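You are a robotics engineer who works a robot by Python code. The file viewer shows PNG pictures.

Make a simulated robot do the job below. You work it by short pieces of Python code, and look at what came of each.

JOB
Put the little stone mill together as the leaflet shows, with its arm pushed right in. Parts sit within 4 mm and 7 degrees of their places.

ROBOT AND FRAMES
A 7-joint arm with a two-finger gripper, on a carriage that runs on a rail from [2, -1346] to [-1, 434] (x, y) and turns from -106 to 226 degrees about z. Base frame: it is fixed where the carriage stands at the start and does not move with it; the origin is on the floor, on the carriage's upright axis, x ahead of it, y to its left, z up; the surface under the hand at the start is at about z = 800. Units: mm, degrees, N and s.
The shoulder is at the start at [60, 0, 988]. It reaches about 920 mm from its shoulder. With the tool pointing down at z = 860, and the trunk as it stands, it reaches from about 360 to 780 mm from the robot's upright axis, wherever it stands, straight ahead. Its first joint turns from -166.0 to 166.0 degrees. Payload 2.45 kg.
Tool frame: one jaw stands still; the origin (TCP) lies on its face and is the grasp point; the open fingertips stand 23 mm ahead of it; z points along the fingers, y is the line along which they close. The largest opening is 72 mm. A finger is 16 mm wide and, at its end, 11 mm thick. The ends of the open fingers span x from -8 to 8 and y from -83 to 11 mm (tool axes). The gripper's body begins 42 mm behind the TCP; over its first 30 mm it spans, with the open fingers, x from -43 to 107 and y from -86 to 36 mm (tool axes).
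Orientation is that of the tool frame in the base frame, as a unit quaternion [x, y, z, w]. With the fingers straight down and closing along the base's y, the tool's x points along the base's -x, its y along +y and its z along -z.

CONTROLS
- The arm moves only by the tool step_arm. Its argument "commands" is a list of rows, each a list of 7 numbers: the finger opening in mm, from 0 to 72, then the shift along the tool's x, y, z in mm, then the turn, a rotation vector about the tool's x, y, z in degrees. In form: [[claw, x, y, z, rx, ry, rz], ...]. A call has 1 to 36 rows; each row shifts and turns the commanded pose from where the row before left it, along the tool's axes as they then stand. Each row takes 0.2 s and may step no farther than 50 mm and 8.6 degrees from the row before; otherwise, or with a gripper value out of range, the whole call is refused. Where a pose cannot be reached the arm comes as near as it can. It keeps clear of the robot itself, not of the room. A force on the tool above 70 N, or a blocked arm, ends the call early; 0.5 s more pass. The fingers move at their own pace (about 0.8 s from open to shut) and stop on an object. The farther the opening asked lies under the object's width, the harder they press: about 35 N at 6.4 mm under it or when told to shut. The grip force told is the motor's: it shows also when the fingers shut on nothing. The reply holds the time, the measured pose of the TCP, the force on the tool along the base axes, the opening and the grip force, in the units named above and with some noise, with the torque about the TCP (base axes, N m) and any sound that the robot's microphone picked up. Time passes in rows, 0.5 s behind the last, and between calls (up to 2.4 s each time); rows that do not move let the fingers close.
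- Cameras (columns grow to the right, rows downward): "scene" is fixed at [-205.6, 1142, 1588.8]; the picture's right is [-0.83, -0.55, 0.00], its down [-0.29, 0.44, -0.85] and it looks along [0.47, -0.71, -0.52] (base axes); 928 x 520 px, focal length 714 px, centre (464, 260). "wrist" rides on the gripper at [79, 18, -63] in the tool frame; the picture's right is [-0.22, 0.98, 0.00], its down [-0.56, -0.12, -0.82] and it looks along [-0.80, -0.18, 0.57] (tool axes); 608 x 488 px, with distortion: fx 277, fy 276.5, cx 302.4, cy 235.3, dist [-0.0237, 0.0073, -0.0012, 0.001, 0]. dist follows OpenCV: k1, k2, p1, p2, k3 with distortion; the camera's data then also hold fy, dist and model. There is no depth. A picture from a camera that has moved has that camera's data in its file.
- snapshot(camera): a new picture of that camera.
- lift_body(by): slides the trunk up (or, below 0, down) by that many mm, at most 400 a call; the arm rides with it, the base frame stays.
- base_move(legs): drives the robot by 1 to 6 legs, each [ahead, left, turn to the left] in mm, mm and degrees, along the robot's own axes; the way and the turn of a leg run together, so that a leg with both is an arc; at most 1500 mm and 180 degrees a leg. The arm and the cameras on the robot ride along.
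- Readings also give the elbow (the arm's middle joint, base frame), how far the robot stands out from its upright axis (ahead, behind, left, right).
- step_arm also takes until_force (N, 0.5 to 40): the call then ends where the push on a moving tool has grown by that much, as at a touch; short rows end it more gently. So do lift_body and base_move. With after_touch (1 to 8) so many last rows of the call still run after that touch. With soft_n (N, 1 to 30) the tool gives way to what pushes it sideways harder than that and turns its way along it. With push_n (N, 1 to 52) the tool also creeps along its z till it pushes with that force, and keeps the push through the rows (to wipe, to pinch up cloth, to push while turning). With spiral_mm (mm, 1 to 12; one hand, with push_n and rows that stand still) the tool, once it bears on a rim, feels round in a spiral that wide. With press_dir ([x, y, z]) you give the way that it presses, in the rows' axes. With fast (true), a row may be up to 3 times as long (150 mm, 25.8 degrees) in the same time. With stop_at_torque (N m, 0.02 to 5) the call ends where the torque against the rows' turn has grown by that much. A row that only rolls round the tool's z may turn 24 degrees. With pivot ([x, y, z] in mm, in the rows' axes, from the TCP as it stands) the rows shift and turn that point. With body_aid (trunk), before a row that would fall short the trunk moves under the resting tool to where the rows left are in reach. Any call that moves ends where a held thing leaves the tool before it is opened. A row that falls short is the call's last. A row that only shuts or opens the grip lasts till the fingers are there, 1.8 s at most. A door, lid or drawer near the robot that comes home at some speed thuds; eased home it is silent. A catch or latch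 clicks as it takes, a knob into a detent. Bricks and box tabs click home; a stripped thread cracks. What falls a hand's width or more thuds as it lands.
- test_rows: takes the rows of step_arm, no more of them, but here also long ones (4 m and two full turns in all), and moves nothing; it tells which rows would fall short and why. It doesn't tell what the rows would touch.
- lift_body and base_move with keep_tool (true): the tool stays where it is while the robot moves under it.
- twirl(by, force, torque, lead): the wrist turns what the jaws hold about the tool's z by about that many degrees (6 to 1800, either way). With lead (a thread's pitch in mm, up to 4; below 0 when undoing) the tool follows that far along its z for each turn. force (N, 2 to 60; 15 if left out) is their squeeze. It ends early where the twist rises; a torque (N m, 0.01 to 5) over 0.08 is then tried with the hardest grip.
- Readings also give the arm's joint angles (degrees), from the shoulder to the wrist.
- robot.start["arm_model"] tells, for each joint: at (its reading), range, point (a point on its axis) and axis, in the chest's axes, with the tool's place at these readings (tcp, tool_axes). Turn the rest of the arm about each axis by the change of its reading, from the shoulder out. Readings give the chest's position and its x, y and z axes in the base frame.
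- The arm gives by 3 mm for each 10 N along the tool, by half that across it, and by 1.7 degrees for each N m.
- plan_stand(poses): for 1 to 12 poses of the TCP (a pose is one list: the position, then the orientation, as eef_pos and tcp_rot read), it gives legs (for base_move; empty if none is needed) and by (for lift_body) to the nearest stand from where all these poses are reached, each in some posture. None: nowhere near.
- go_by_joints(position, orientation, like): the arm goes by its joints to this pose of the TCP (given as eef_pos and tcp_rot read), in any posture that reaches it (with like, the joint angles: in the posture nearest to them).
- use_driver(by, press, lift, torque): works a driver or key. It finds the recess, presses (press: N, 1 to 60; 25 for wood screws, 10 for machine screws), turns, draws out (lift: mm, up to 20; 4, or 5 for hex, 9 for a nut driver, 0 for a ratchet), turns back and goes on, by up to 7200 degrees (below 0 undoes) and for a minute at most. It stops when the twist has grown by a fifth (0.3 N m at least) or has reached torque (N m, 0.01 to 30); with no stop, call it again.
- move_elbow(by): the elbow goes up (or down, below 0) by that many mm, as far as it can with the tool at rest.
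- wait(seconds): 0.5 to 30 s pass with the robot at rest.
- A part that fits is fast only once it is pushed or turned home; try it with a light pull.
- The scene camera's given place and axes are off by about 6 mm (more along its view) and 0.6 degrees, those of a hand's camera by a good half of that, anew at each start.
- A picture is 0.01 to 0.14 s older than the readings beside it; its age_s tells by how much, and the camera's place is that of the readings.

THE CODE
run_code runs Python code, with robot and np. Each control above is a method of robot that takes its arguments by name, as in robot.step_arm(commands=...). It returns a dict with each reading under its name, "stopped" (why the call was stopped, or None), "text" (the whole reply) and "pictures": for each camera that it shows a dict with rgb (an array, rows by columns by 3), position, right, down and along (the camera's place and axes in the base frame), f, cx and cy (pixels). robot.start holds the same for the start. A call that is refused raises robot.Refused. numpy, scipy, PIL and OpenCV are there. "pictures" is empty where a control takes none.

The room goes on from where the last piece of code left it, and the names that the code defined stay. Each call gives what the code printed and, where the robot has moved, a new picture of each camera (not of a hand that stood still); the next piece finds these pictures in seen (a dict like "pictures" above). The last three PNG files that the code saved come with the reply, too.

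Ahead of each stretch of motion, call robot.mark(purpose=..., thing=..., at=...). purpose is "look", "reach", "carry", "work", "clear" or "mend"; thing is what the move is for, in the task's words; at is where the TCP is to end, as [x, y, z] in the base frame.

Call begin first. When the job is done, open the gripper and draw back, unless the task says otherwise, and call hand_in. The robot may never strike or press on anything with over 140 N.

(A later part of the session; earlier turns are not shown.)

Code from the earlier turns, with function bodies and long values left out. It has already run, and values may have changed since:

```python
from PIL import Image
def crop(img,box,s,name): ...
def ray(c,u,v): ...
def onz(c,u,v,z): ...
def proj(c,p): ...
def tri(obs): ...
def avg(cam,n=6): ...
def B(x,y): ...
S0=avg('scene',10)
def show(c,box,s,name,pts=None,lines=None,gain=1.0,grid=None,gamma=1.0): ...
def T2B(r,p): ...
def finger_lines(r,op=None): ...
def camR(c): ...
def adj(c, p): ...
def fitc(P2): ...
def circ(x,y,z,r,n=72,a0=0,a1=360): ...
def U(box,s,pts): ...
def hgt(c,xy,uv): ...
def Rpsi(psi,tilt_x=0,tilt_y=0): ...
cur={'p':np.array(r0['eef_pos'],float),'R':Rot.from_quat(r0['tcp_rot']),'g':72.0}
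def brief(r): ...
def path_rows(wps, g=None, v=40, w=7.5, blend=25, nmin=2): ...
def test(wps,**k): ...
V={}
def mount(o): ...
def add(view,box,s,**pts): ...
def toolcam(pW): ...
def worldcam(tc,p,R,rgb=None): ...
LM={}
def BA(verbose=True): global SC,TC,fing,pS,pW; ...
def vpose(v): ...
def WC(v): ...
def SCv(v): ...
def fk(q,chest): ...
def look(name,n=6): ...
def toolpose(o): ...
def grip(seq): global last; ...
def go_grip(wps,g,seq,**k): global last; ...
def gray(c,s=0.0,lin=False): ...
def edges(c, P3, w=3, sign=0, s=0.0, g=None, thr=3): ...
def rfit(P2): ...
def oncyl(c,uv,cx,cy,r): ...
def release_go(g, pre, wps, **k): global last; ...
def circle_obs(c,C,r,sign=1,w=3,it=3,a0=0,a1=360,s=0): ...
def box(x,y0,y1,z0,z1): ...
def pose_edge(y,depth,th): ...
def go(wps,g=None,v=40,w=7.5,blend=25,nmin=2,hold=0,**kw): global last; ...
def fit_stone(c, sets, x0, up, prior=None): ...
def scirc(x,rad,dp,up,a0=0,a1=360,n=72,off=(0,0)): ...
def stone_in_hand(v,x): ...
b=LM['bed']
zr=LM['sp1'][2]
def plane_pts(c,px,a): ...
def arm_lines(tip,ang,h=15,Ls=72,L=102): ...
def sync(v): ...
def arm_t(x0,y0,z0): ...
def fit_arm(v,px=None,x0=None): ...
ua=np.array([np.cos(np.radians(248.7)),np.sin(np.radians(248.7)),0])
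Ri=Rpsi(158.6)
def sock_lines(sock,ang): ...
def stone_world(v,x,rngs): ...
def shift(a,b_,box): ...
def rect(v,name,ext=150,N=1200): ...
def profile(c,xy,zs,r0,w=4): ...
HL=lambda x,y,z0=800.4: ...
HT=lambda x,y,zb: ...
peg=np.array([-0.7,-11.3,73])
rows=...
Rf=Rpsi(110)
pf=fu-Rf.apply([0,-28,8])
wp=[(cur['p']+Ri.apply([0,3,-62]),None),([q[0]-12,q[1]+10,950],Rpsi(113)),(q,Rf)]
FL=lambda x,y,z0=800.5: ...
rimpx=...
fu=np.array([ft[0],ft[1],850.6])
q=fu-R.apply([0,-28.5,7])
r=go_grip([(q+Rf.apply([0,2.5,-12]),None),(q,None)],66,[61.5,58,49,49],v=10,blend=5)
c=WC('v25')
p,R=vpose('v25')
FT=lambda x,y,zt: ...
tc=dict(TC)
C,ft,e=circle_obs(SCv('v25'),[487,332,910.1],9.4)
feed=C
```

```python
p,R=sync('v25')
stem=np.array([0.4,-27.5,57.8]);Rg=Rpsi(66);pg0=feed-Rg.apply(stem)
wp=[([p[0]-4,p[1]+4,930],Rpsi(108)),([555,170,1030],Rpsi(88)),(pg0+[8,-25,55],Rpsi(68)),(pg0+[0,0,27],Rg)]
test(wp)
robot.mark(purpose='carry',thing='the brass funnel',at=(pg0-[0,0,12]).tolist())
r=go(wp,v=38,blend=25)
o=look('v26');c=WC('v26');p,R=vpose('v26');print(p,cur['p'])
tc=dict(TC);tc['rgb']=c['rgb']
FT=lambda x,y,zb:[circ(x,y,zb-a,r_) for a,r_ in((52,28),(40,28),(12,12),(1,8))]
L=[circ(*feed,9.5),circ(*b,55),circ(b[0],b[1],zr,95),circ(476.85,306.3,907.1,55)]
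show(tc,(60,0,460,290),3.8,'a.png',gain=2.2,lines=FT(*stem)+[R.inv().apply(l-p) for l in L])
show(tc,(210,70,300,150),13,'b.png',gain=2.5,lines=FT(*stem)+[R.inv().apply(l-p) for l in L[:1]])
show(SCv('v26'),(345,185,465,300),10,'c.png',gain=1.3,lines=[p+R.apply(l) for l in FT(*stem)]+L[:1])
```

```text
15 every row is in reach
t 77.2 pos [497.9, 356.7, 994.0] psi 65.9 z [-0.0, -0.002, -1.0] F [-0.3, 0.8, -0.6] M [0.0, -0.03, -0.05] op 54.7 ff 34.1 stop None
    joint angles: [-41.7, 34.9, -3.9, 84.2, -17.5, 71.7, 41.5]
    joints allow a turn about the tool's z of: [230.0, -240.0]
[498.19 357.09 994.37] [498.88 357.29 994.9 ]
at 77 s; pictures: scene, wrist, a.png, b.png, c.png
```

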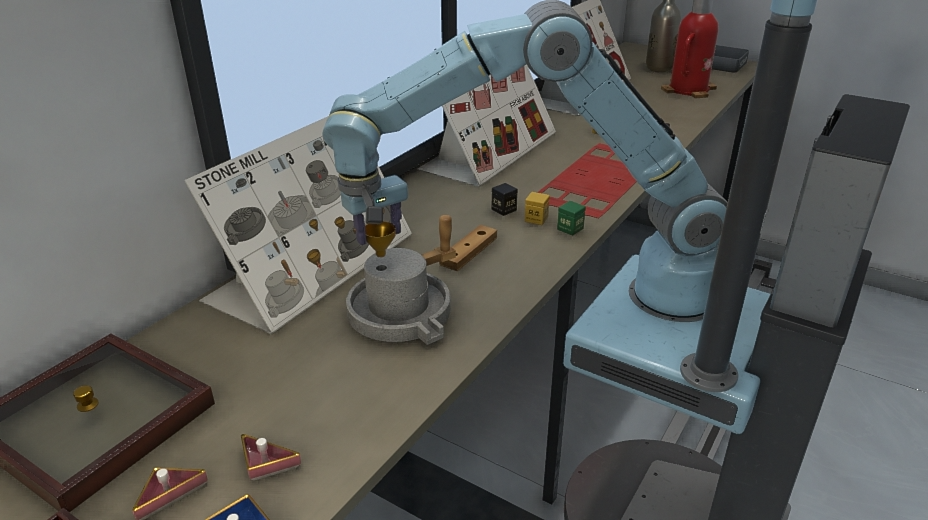

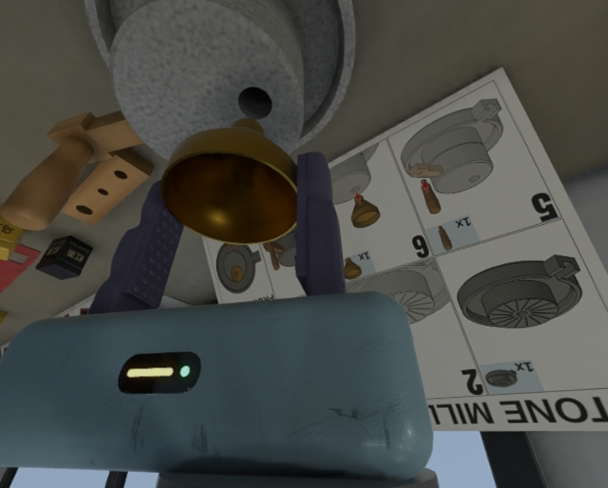

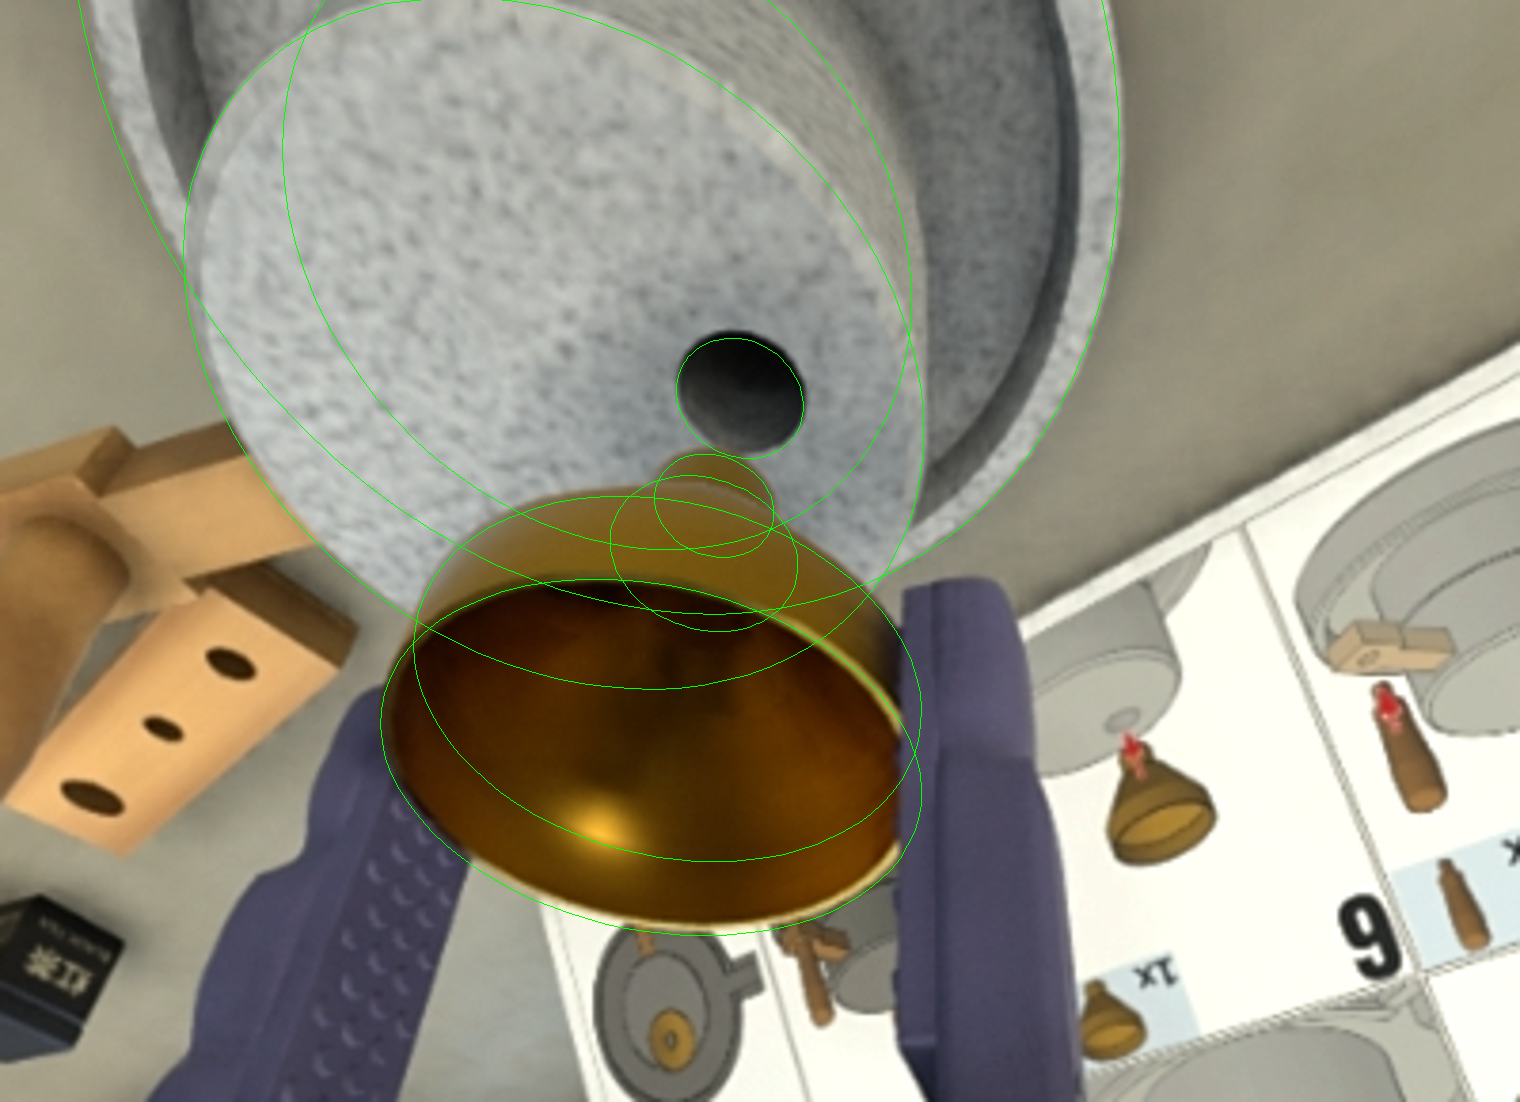

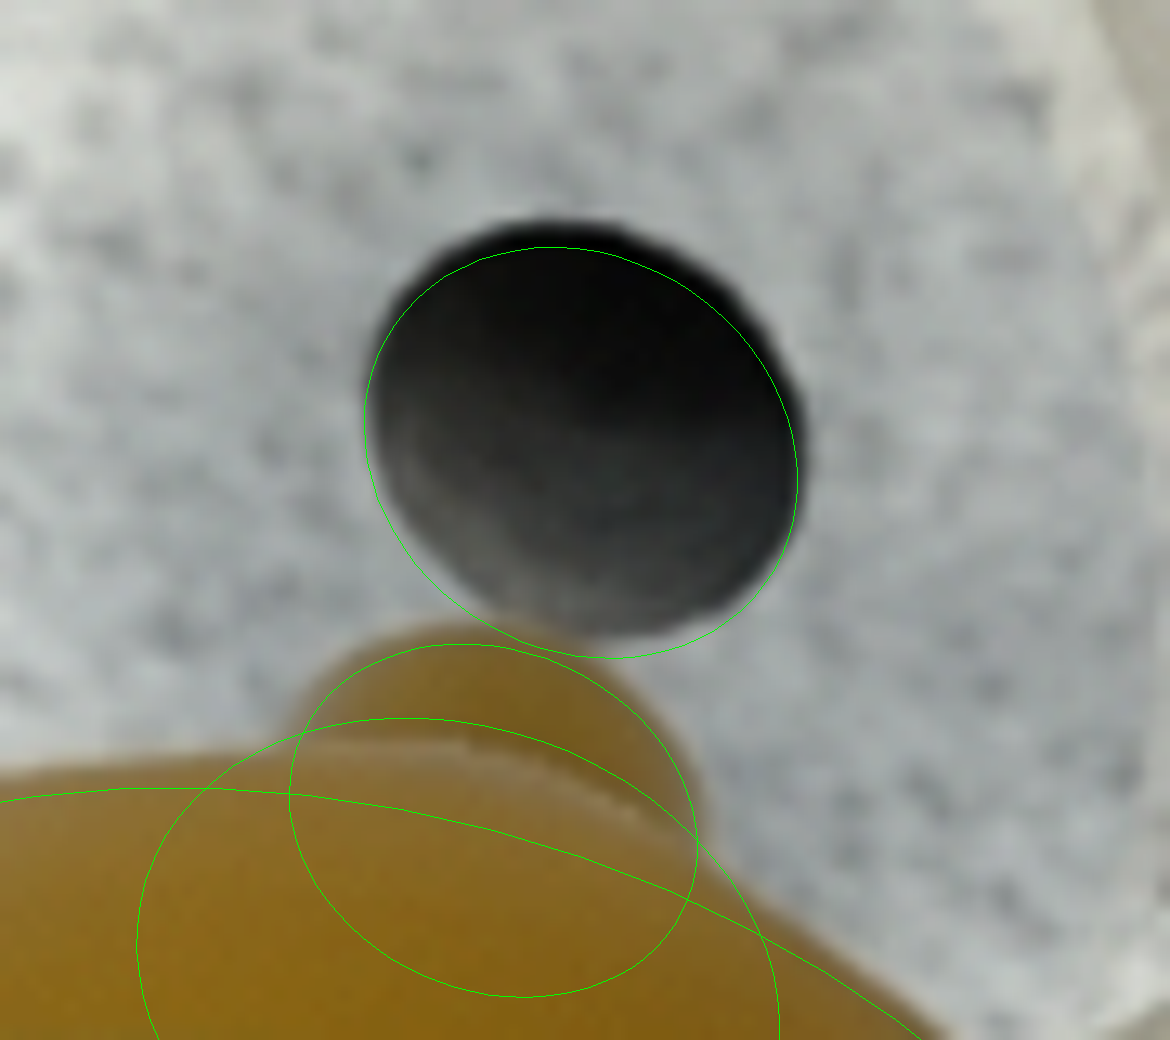

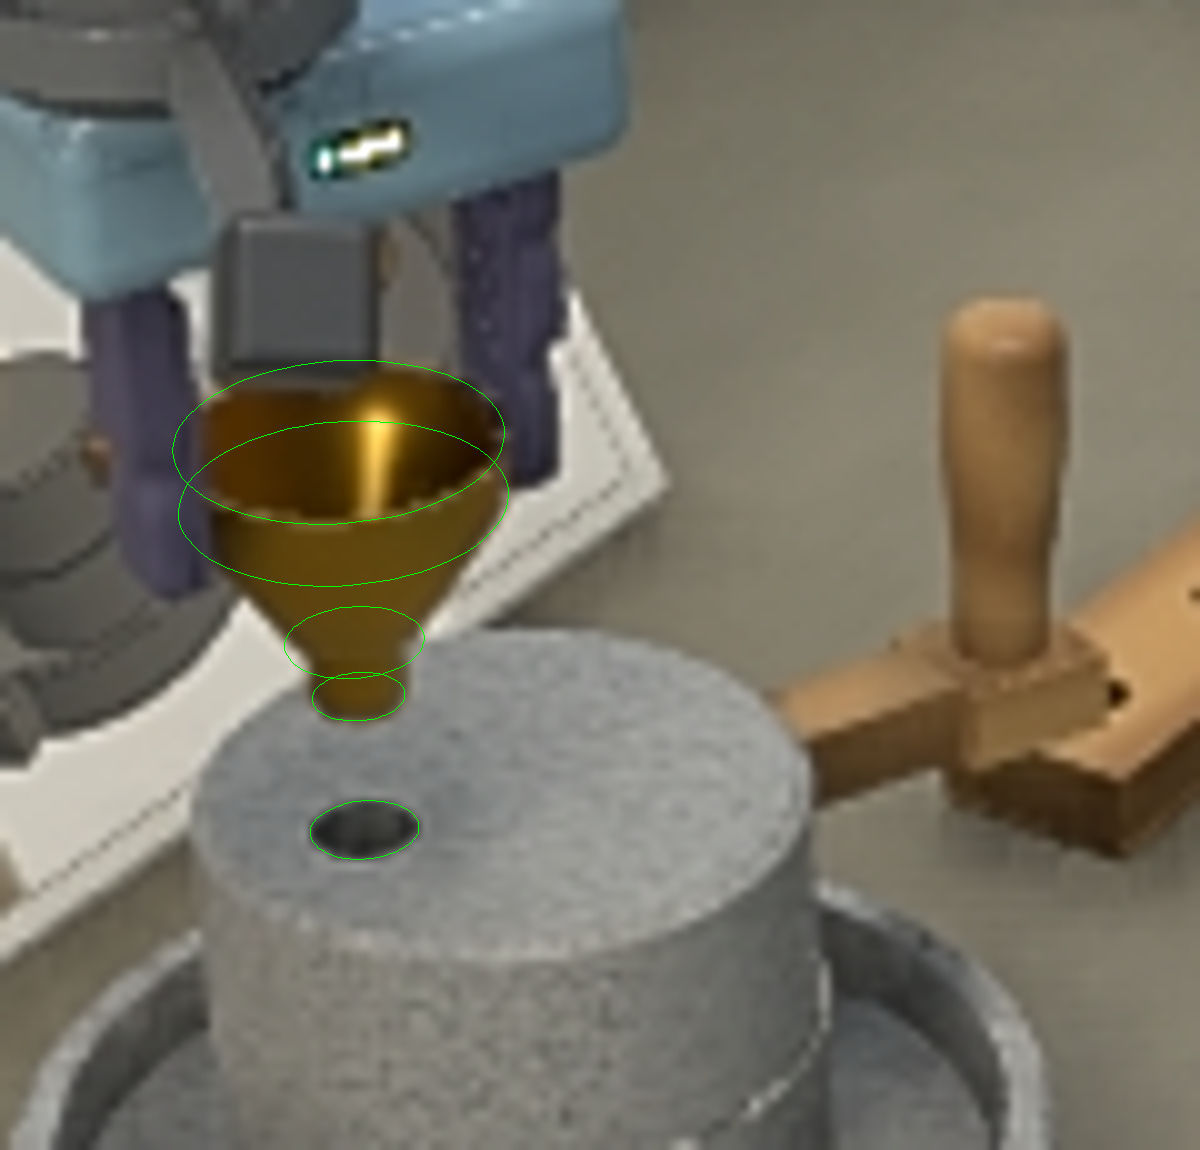

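```python
p,R=sync('v26')
C,ft,e=circle_obs(WC('v26'),feed,9.5);print(ft,R.inv().apply(C-p))
spx=U((210,70),13,[(283,735),(340,658),(460,620),(580,645),(670,722),(710,830)]);fs=fitc([onz(tc,*q_,56.8) for q_ in spx]);print('stem',fs)
stem=np.array([0.8,-27.3,57.8]);d=C-(p+R.apply(stem));print(d);q=p+d
robot.mark(purpose='carry',thing='the brass funnel',at=(q-[0,0,12]).tolist())
r=go([(q+[0,0,8],None),(q-[0,0,16],None)],v=4,blend=2,until_force=4)
o=look('v27');c=WC('v27');p,R=vpose('v27');print(p,cur['p'],'stem bottom',p+R.apply(stem))
show(c,(60,0,460,290),3.8,'a.png',gain=2.2)
show(SCv('v27'),(345,205,465,335),10,'b.png',gain=1.3)
```

```text
[486.74 333.25   9.57   0.05  85.  ] [  0.84 -26.31  84.31]
stem [  0.95 -27.23   8.44   0.05]
[  0.39   0.87 -26.51]
t 80.0 pos [499.6, 359.4, 953.0] psi 65.9 z [-0.0, -0.002, -1.0] F [0.2, -0.2, 0.1] M [0.02, 0.01, 0.03] op 54.7 ff 34.3 stop None
    joint angles: [-41.6, 37.7, -3.7, 86.9, -15.1, 65.0, 43.6]
    joints allow a turn about the tool's z of: [230.0, -240.0]
[499.52 359.04 953.09] [498.58 357.96 951.86] stem bottom [487.66 334.26 895.36]
at 80 s; pictures: scene, wrist, a.png, b.png
```

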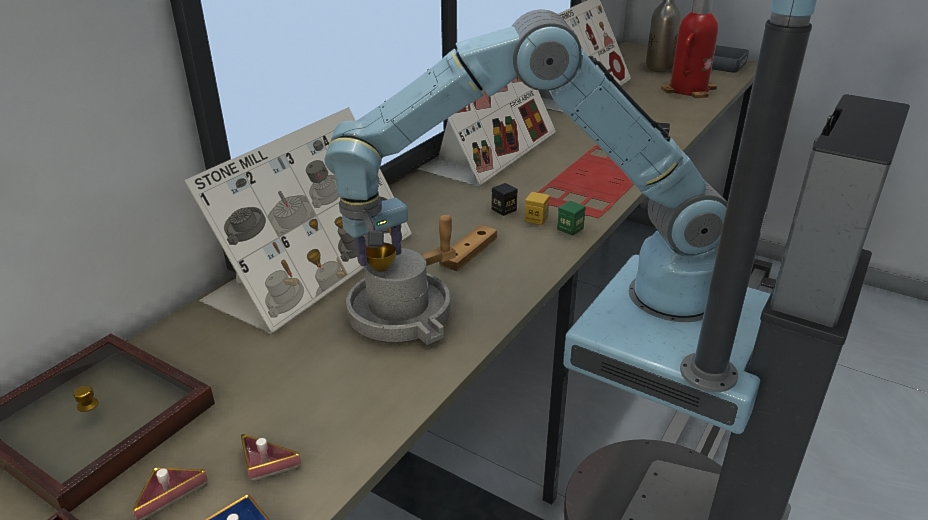

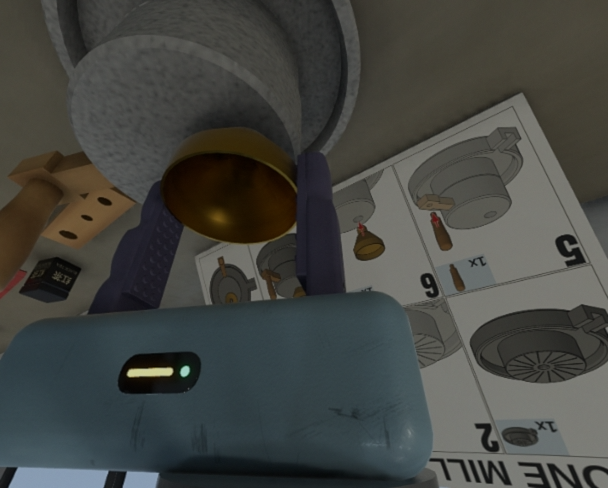

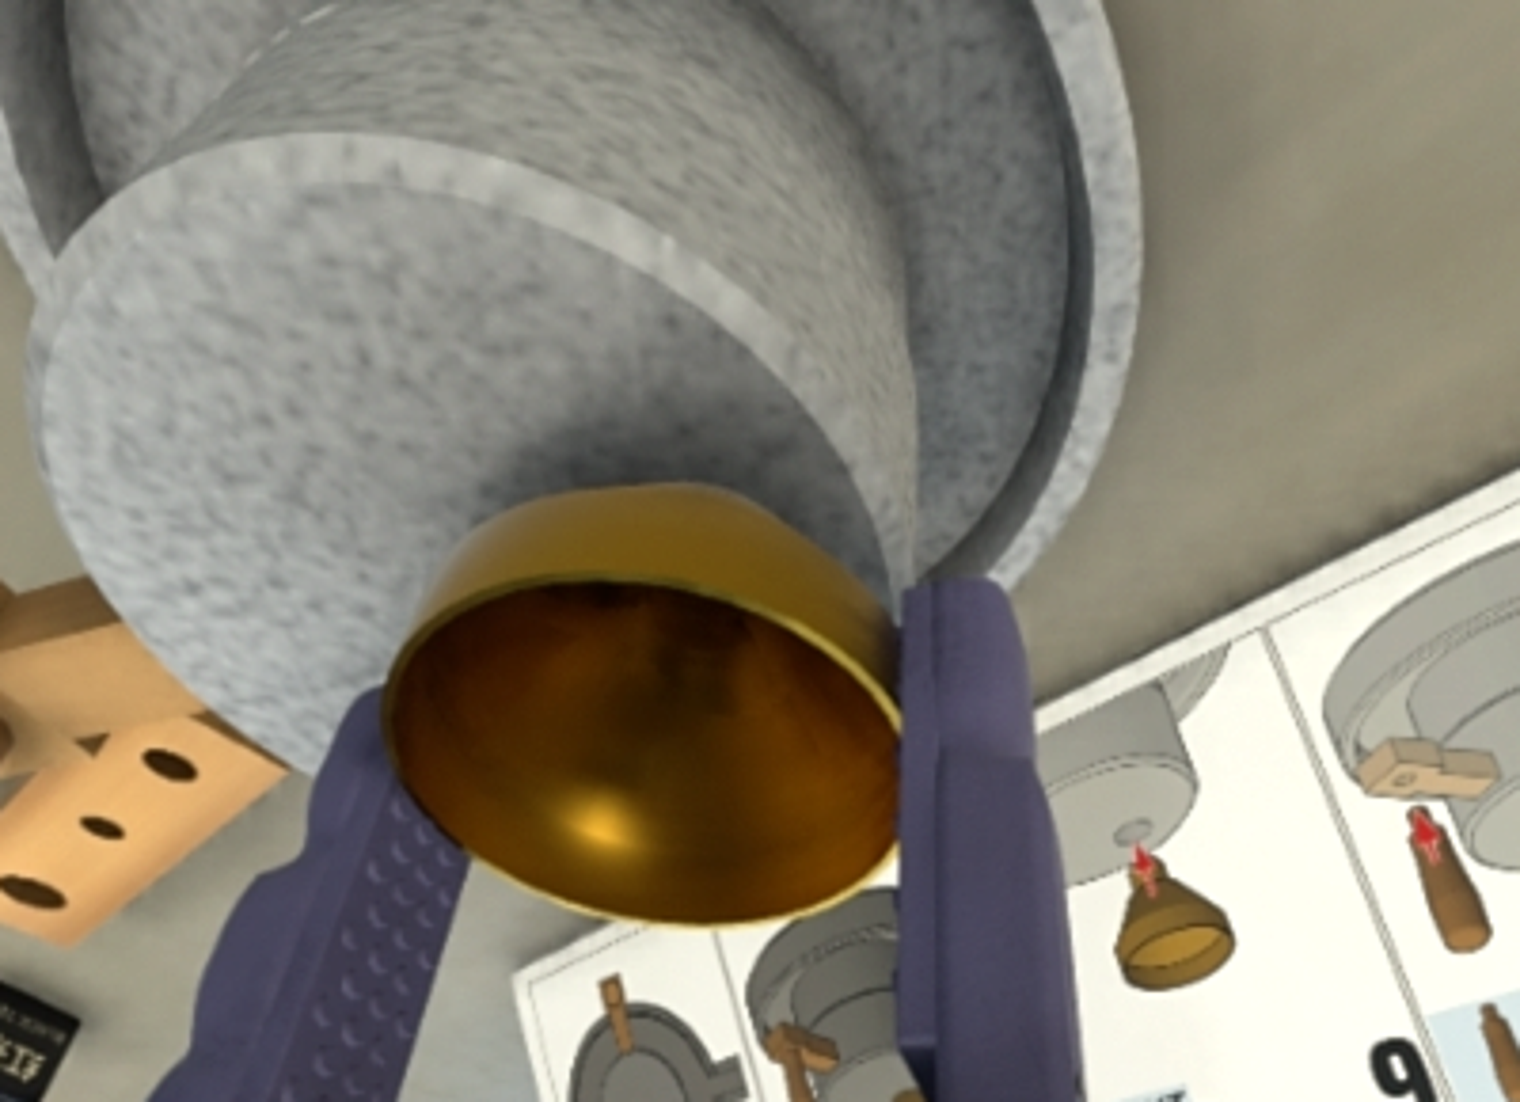

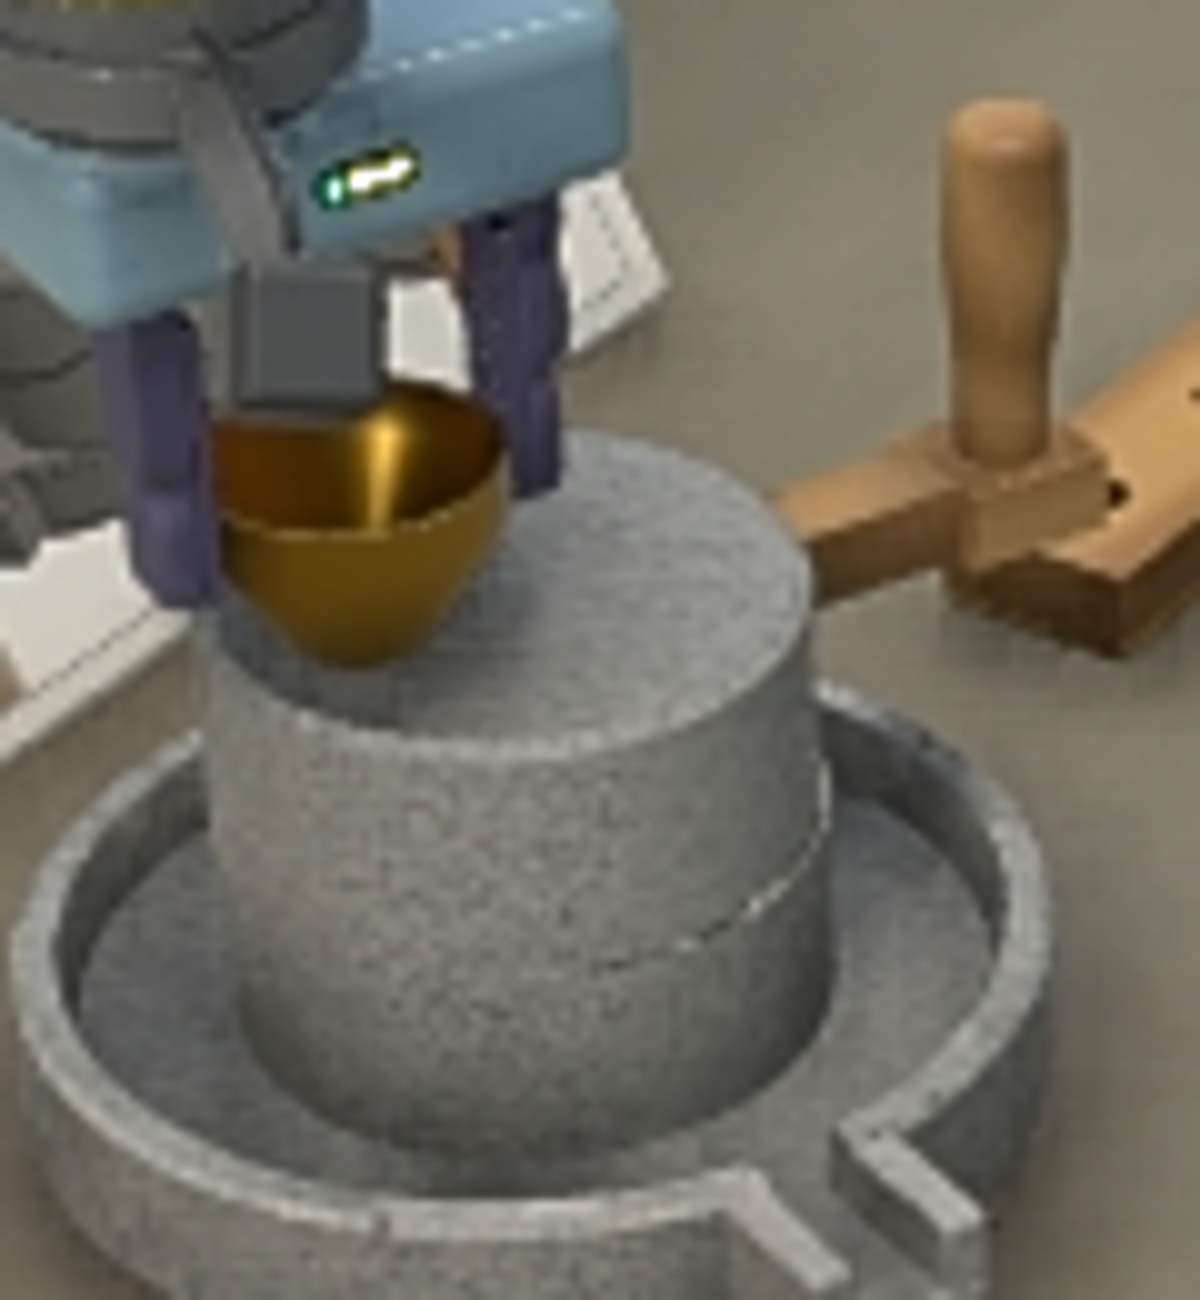

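```python
rg=[(55,3,110,250),(52,0,110,220),(52,0,270,305)]
def runner_vs_base(v,x):
    x=stone_world(v,x,rg);c=WC(v)
    E=np.vstack([edges(c,circ(b[0],b[1],zr,86.2,30,a0,a1),4,1,.6) for a0,a1 in((35,100),(255,272))])
    P_=np.array([onz(c,*q_,zr) for q_ in E]);ft=rfit(P_);p,R=vpose(v)
    print(v,'rim',ft,'runner-base',x[:2]-ft[:2],'along arm',(x[:2]-ft[:2])@ua[:2],'runner in tool',R.inv().apply(x[:3]-p));return x
xw=runner_vs_base('v26',np.array([476.4,307,910.1,0,0]))
xw=runner_vs_base('v27',np.array([476.8,307.5,910.1,0,0]))
show(WC('v27'),(0,0,400,290),3.8,'a.png',gain=2.2,lines=[scirc(xw,55,3,1),scirc(xw,52,0,1),circ(b[0],b[1],zr,86.2)])
```

```text
stone [476.73 306.89 909.41   0.01  -0.02] med 0.30027050982569137 sd [0.06 0.25 0.41 0.1  0.1 ] 46
stone [476.7  306.89 909.4   -0.    -0.04] med 0.21104949443398852 sd [0.05 0.23 0.38 0.1  0.11] 47
v26 rim [476.63 305.86  86.01   0.08  28.  ] runner-base [0.08 1.03] along arm -0.9910977395802806 runner in tool [ -0.76 -54.46  85.06]
stone [477.25 307.44 910.18  -0.02  -0.04] med 0.20638822535725873 sd [0.05 0.24 0.31 0.1  0.1 ] 61
stone [477.28 307.62 910.4   -0.01  -0.03] med 0.12502778871074766 sd [0.05 0.21 0.27 0.1  0.09] 54
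v27 rim [477.3  306.19  86.05   0.07  28.  ] runner-base [-0.02  1.43] along arm -1.3256505175859266 runner in tool [ -0.64 -55.91  42.84]
at 80 s; pictures: a.png
```

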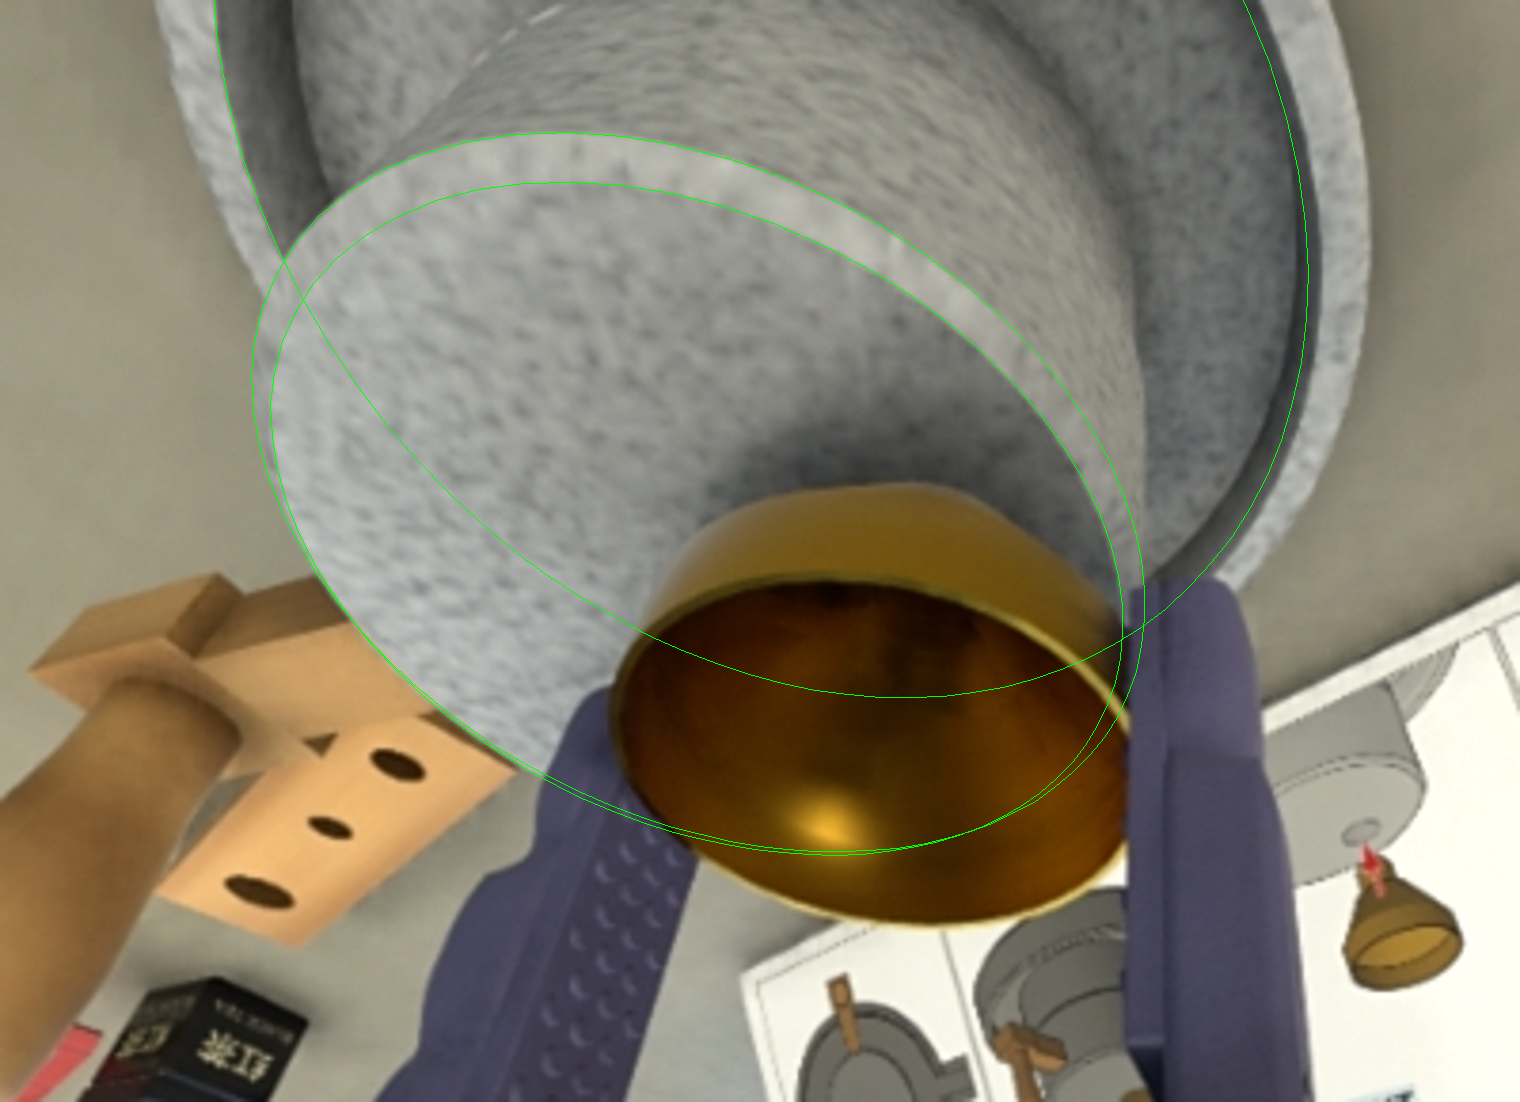

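```python
p,R=sync('v27')
q=p+Rg.apply([0,-4.0,0])
robot.mark(purpose='work',thing='the runner stone',at=q.tolist())
r=go([(q,None)],v=1.2,until_force=12)
o=look('v28');p,R=vpose('v28');print(p,cur['p'])
xw=runner_vs_base('v28',np.array([476.6,306,910.3,0,0]))
print('base',shift(V['v13']['scene'],V['v28']['scene'],(340,322,450,350)),'handle',shift(V['v27']['scene'],V['v28']['scene'],(432,210,460,245)))
show(SCv('v28'),(345,205,465,335),10,'b.png',gain=1.3)
```

```text
t 81.4 pos [498.5, 355.1, 953.2] psi 66.0 z [0.005, 0.005, -1.0] F [2.3, 3.7, -1.0] M [0.18, -0.09, -0.02] op 54.7 ff 33.7 stop None
    joint angles: [-41.4, 37.2, -3.6, 87.9, -14.7, 64.1, 43.7]
    joints allow a turn about the tool's z of: [230.0, -240.0]
[498.23 355.68 953.16] [497.9  355.38 953.09]
stone [477.19 305.75 909.87  -0.01  -0.04] med 0.15575111328821806 sd [0.04 0.22 0.3  0.1  0.1 ] 60
stone [477.19 305.92 910.29   0.01  -0.38] med 0.11345795597212782 sd [0.04 0.21 0.28 0.09 0.18] 55
v28 rim [476.53 303.4   88.23   0.06  33.  ] runner-base [0.67 2.52] along arm -2.5918809919266743 runner in tool [ -0.93 -54.2   42.64]
base (array([0.08, 0.23], dtype=float32), 0.957) handle (array([ 0.4 , -0.08], dtype=float32), 0.872)
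at 81 s; pictures: scene, wrist, b.png
```

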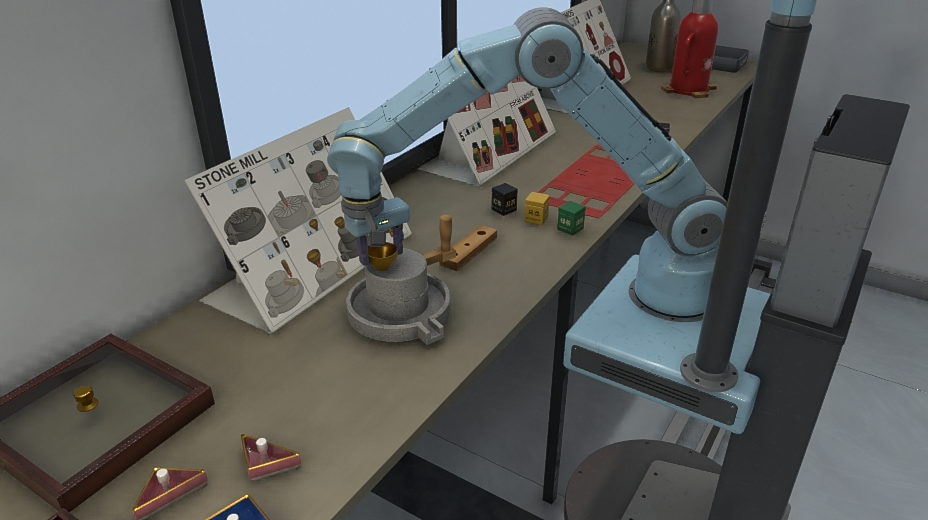

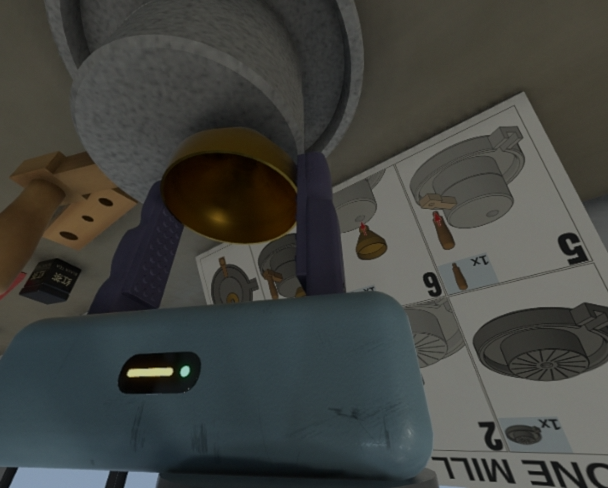

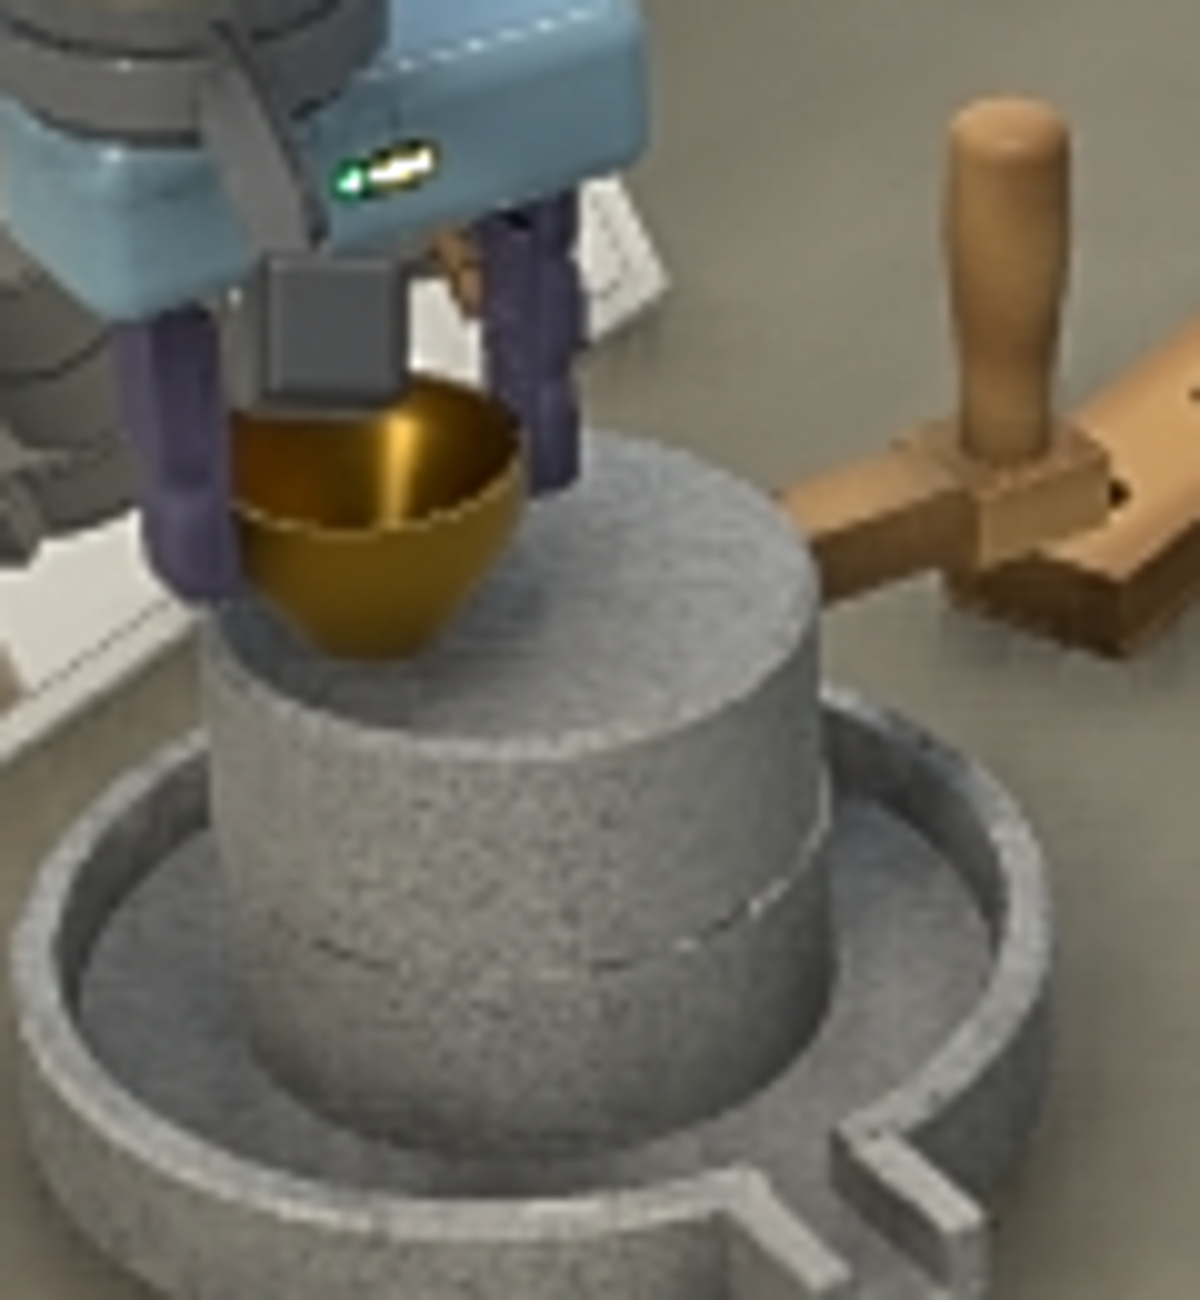

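```python
def runner_vs_base(v,x,b0):
    x=stone_world(v,x,rg);c=WC(v);ft=np.array(b0)
    for i in range(2):
        E=np.vstack([edges(c,circ(ft[0],ft[1],zr,86.0,30,a0,a1),2.5,1,.6) for a0,a1 in((35,100),(255,272))])
        ft=rfit(np.array([onz(c,*q_,zr) for q_ in E]))
    p,R=vpose(v);print(v,'rim',ft,'runner-base',x[:2]-ft[:2],'along arm',(x[:2]-ft[:2])@ua[:2],'runner in tool',R.inv().apply(x[:3]-p));return x
xw=runner_vs_base('v28',np.array([477.2,305.9,910.2,0,0]),[478,306])
print('base',shift(V['v27']['scene'],V['v28']['scene'],(340,322,450,350)),'runner',shift(V['v27']['scene'],V['v28']['scene'],(405,246,428,285)),'vs first set',shift(V['v13']['scene'],V['v28']['scene'],(362,272,385,292)),shift(V['v13']['scene'],V['v27']['scene'],(362,272,385,292)))
```

```text
stone [477.22 305.92 910.16   0.01  -0.15] med 0.1618130041264719 sd [0.05 0.24 0.37 0.1  0.27] 62
stone [477.2  305.92 910.32   0.    -0.42] med 0.09964686015066203 sd [0.04 0.21 0.28 0.09 0.18] 55
v28 rim [477.97 305.88  85.45   0.08  29.  ] runner-base [-0.77  0.04] along arm 0.24296153143379656 runner in tool [ -0.93 -54.2   42.61]
Traceback (most recent call last):
  File "code53", line 9, in <module>
    print('base',shift(V['v27']['scene'],V['v28']['scene'],(340,322,450,350)),'runner',shift(V['v27']['scene'],V['v28']['scene'],(405,246,428,285)),'vs first set',shift(V['v13']['scene'],V['v28']['scene'],(362,272,385,292)),shift(V['v13']['scene'],V['v27']['scene'],(362,272,385,292)))
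                                                                                                                                                                   ~~~~~^^^^^^^^^^^^^^^^^^^^^^^^^^^^^^^^^^^^^^^^^^^^^^^^^^^^^^^
  File "code37", line 12, in shift
    M=np.eye(2,3,dtype=np.float32);cc,M=cv2.findTransformECC(A,B_,M,cv2.MOTION_TRANSLATION,(3,100,1e-6),None,1);return M[:,2],round(cc,3)
                                        ~~~~~~~~~~~~~~~~~~~~^^^^^^^^^^^^^^^^^^^^^^^^^^^^^^^^^^^^^^^^^^^^^^^^^^^
cv2.error: OpenCV(4.12.0) /io/opencv/modules/video/src/ecc.cpp:574: error: (-7:Iterations do not converge) NaN encountered. in function 'findTransformECC'
at 81 s; pictures: none, as the robot has not moved
```

```python
p,R=sync('v28')
q=p+Rg.apply([0,1.5,0])
robot.mark(purpose='carry',thing='the brass funnel',at=(q-[0,0,1]).tolist())
r=go([(q,None),(q-[0,0,4],None)],v=1.3,blend=.5,until_force=7)
o=look('v29');p,R=vpose('v29');print(p,cur['p'],'stem bottom',p+R.apply(stem))
xw=runner_vs_base('v29',np.array([477,306.3,910.2,0,0]),[477.5,306])
show(SCv('v29'),(345,205,465,335),10,'b.png',gain=1.3)
```

```text
t 83.4 pos [496.5, 356.5, 951.9] psi 66.0 z [0.002, -0.002, -1.0] F [1.0, 0.0, -0.2] M [0.03, 0.0, -0.02] op 54.7 ff 34.1 stop stopped in row 7: the force on the tool changed by as much as was asked; the commanded pose now lies on the row's line, as far along as the tool got
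    joint angles: [-41.5, 37.5, -3.7, 87.5, -15.0, 64.6, 43.6]
    joints allow a turn about the tool's z of: [230.0, -240.0]
    stopped in row 7: the force on the tool changed by as much as was asked; the commanded pose now lies on the row's line, as far along as the tool got
[497.6  356.36 952.1 ] [498.24 355.72 953.16] stem bottom [485.78 331.58 894.36]
stone [476.39 306.57 910.6    0.02  -0.66] med 0.2015587893107526 sd [0.05 0.23 0.3  0.1  0.21] 62
stone [476.37 306.39 910.16   0.01  -0.34] med 0.14982616196441126 sd [0.05 0.22 0.28 0.1  0.18] 56
v29 rim [476.75 305.92  85.85   0.07  28.  ] runner-base [-0.38  0.47] along arm -0.30032014756060227 runner in tool [ -0.9  -54.18  42.07]
at 83 s; pictures: scene, wrist, b.png
```

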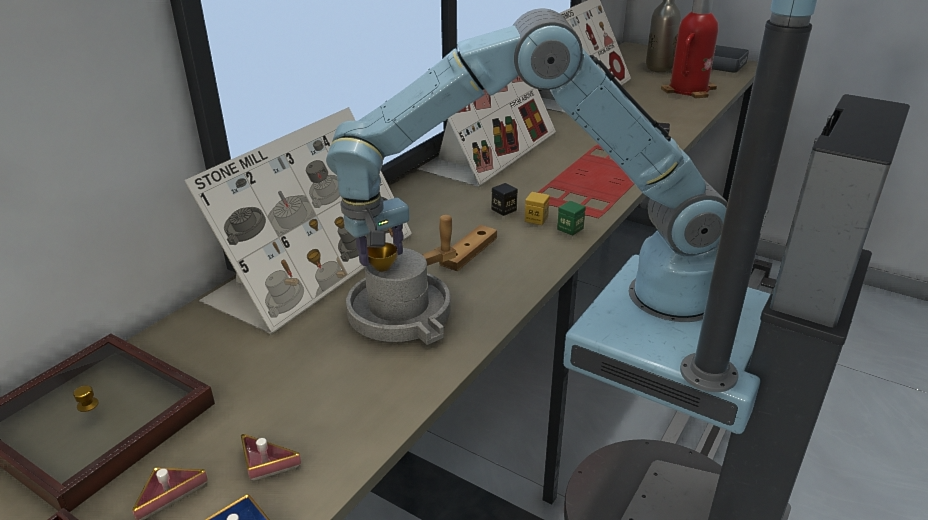

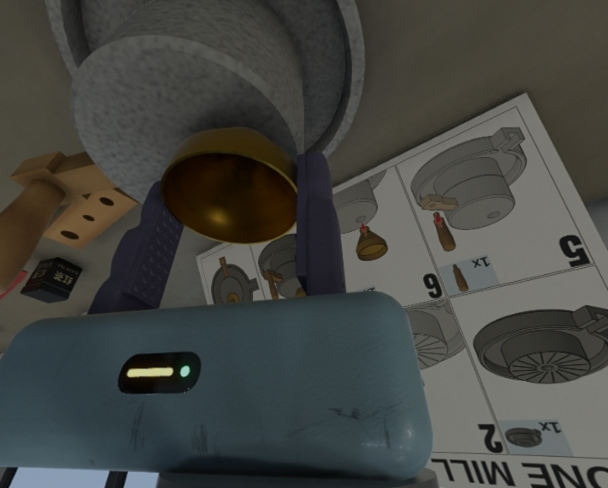

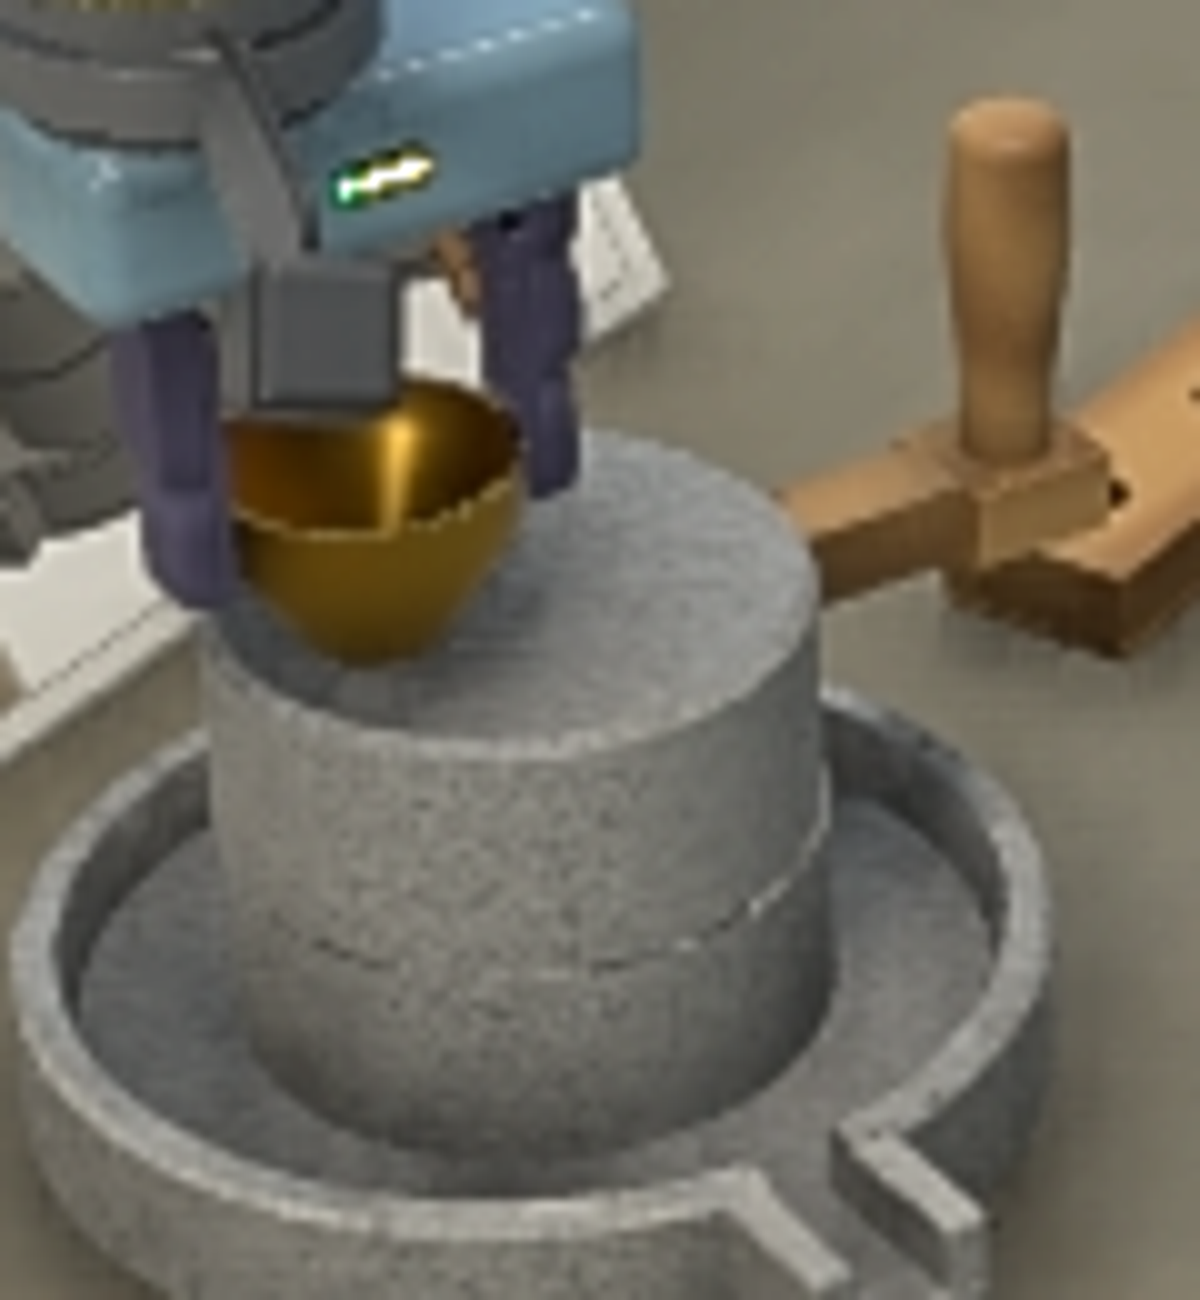

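```python
p,R=sync('v29')
end=np.array([425,325,1070.])
robot.mark(purpose='clear',thing='the brass funnel',at=end.tolist())
r=release_go(72,[0,4,0],[(p+Rg.apply([0,6,-65]),None),(end,None)],v=30,blend=20)
o=look('v30',8);c=WC('v30');s=SCv('v30')
show(c,(0,0,420,310),3.6,'a.png',gain=2.0)
show(s,(335,200,475,350),9,'b.png',gain=1.3)
d=np.abs(gray(s,1)*np.median(gray(S0))/np.median(gray(s))-gray(S0,1));Image.fromarray(np.clip(d*5,0,255).astype(np.uint8)).save('c.png')
```

```text
t 86.1 pos [425.2, 325.2, 1069.3] psi 65.9 z [-0.0, -0.002, -1.0] F [-0.8, 0.0, -0.4] M [-0.02, -0.04, 0.02] op 71.7 ff 0.1 stop None
    joint angles: [-44.8, 20.7, -4.1, 94.6, -20.0, 76.4, 42.9]
    joints allow a turn about the tool's z of: [240.0, -240.0]
at 86 s; pictures: scene, wrist, a.png, b.png, c.png
```

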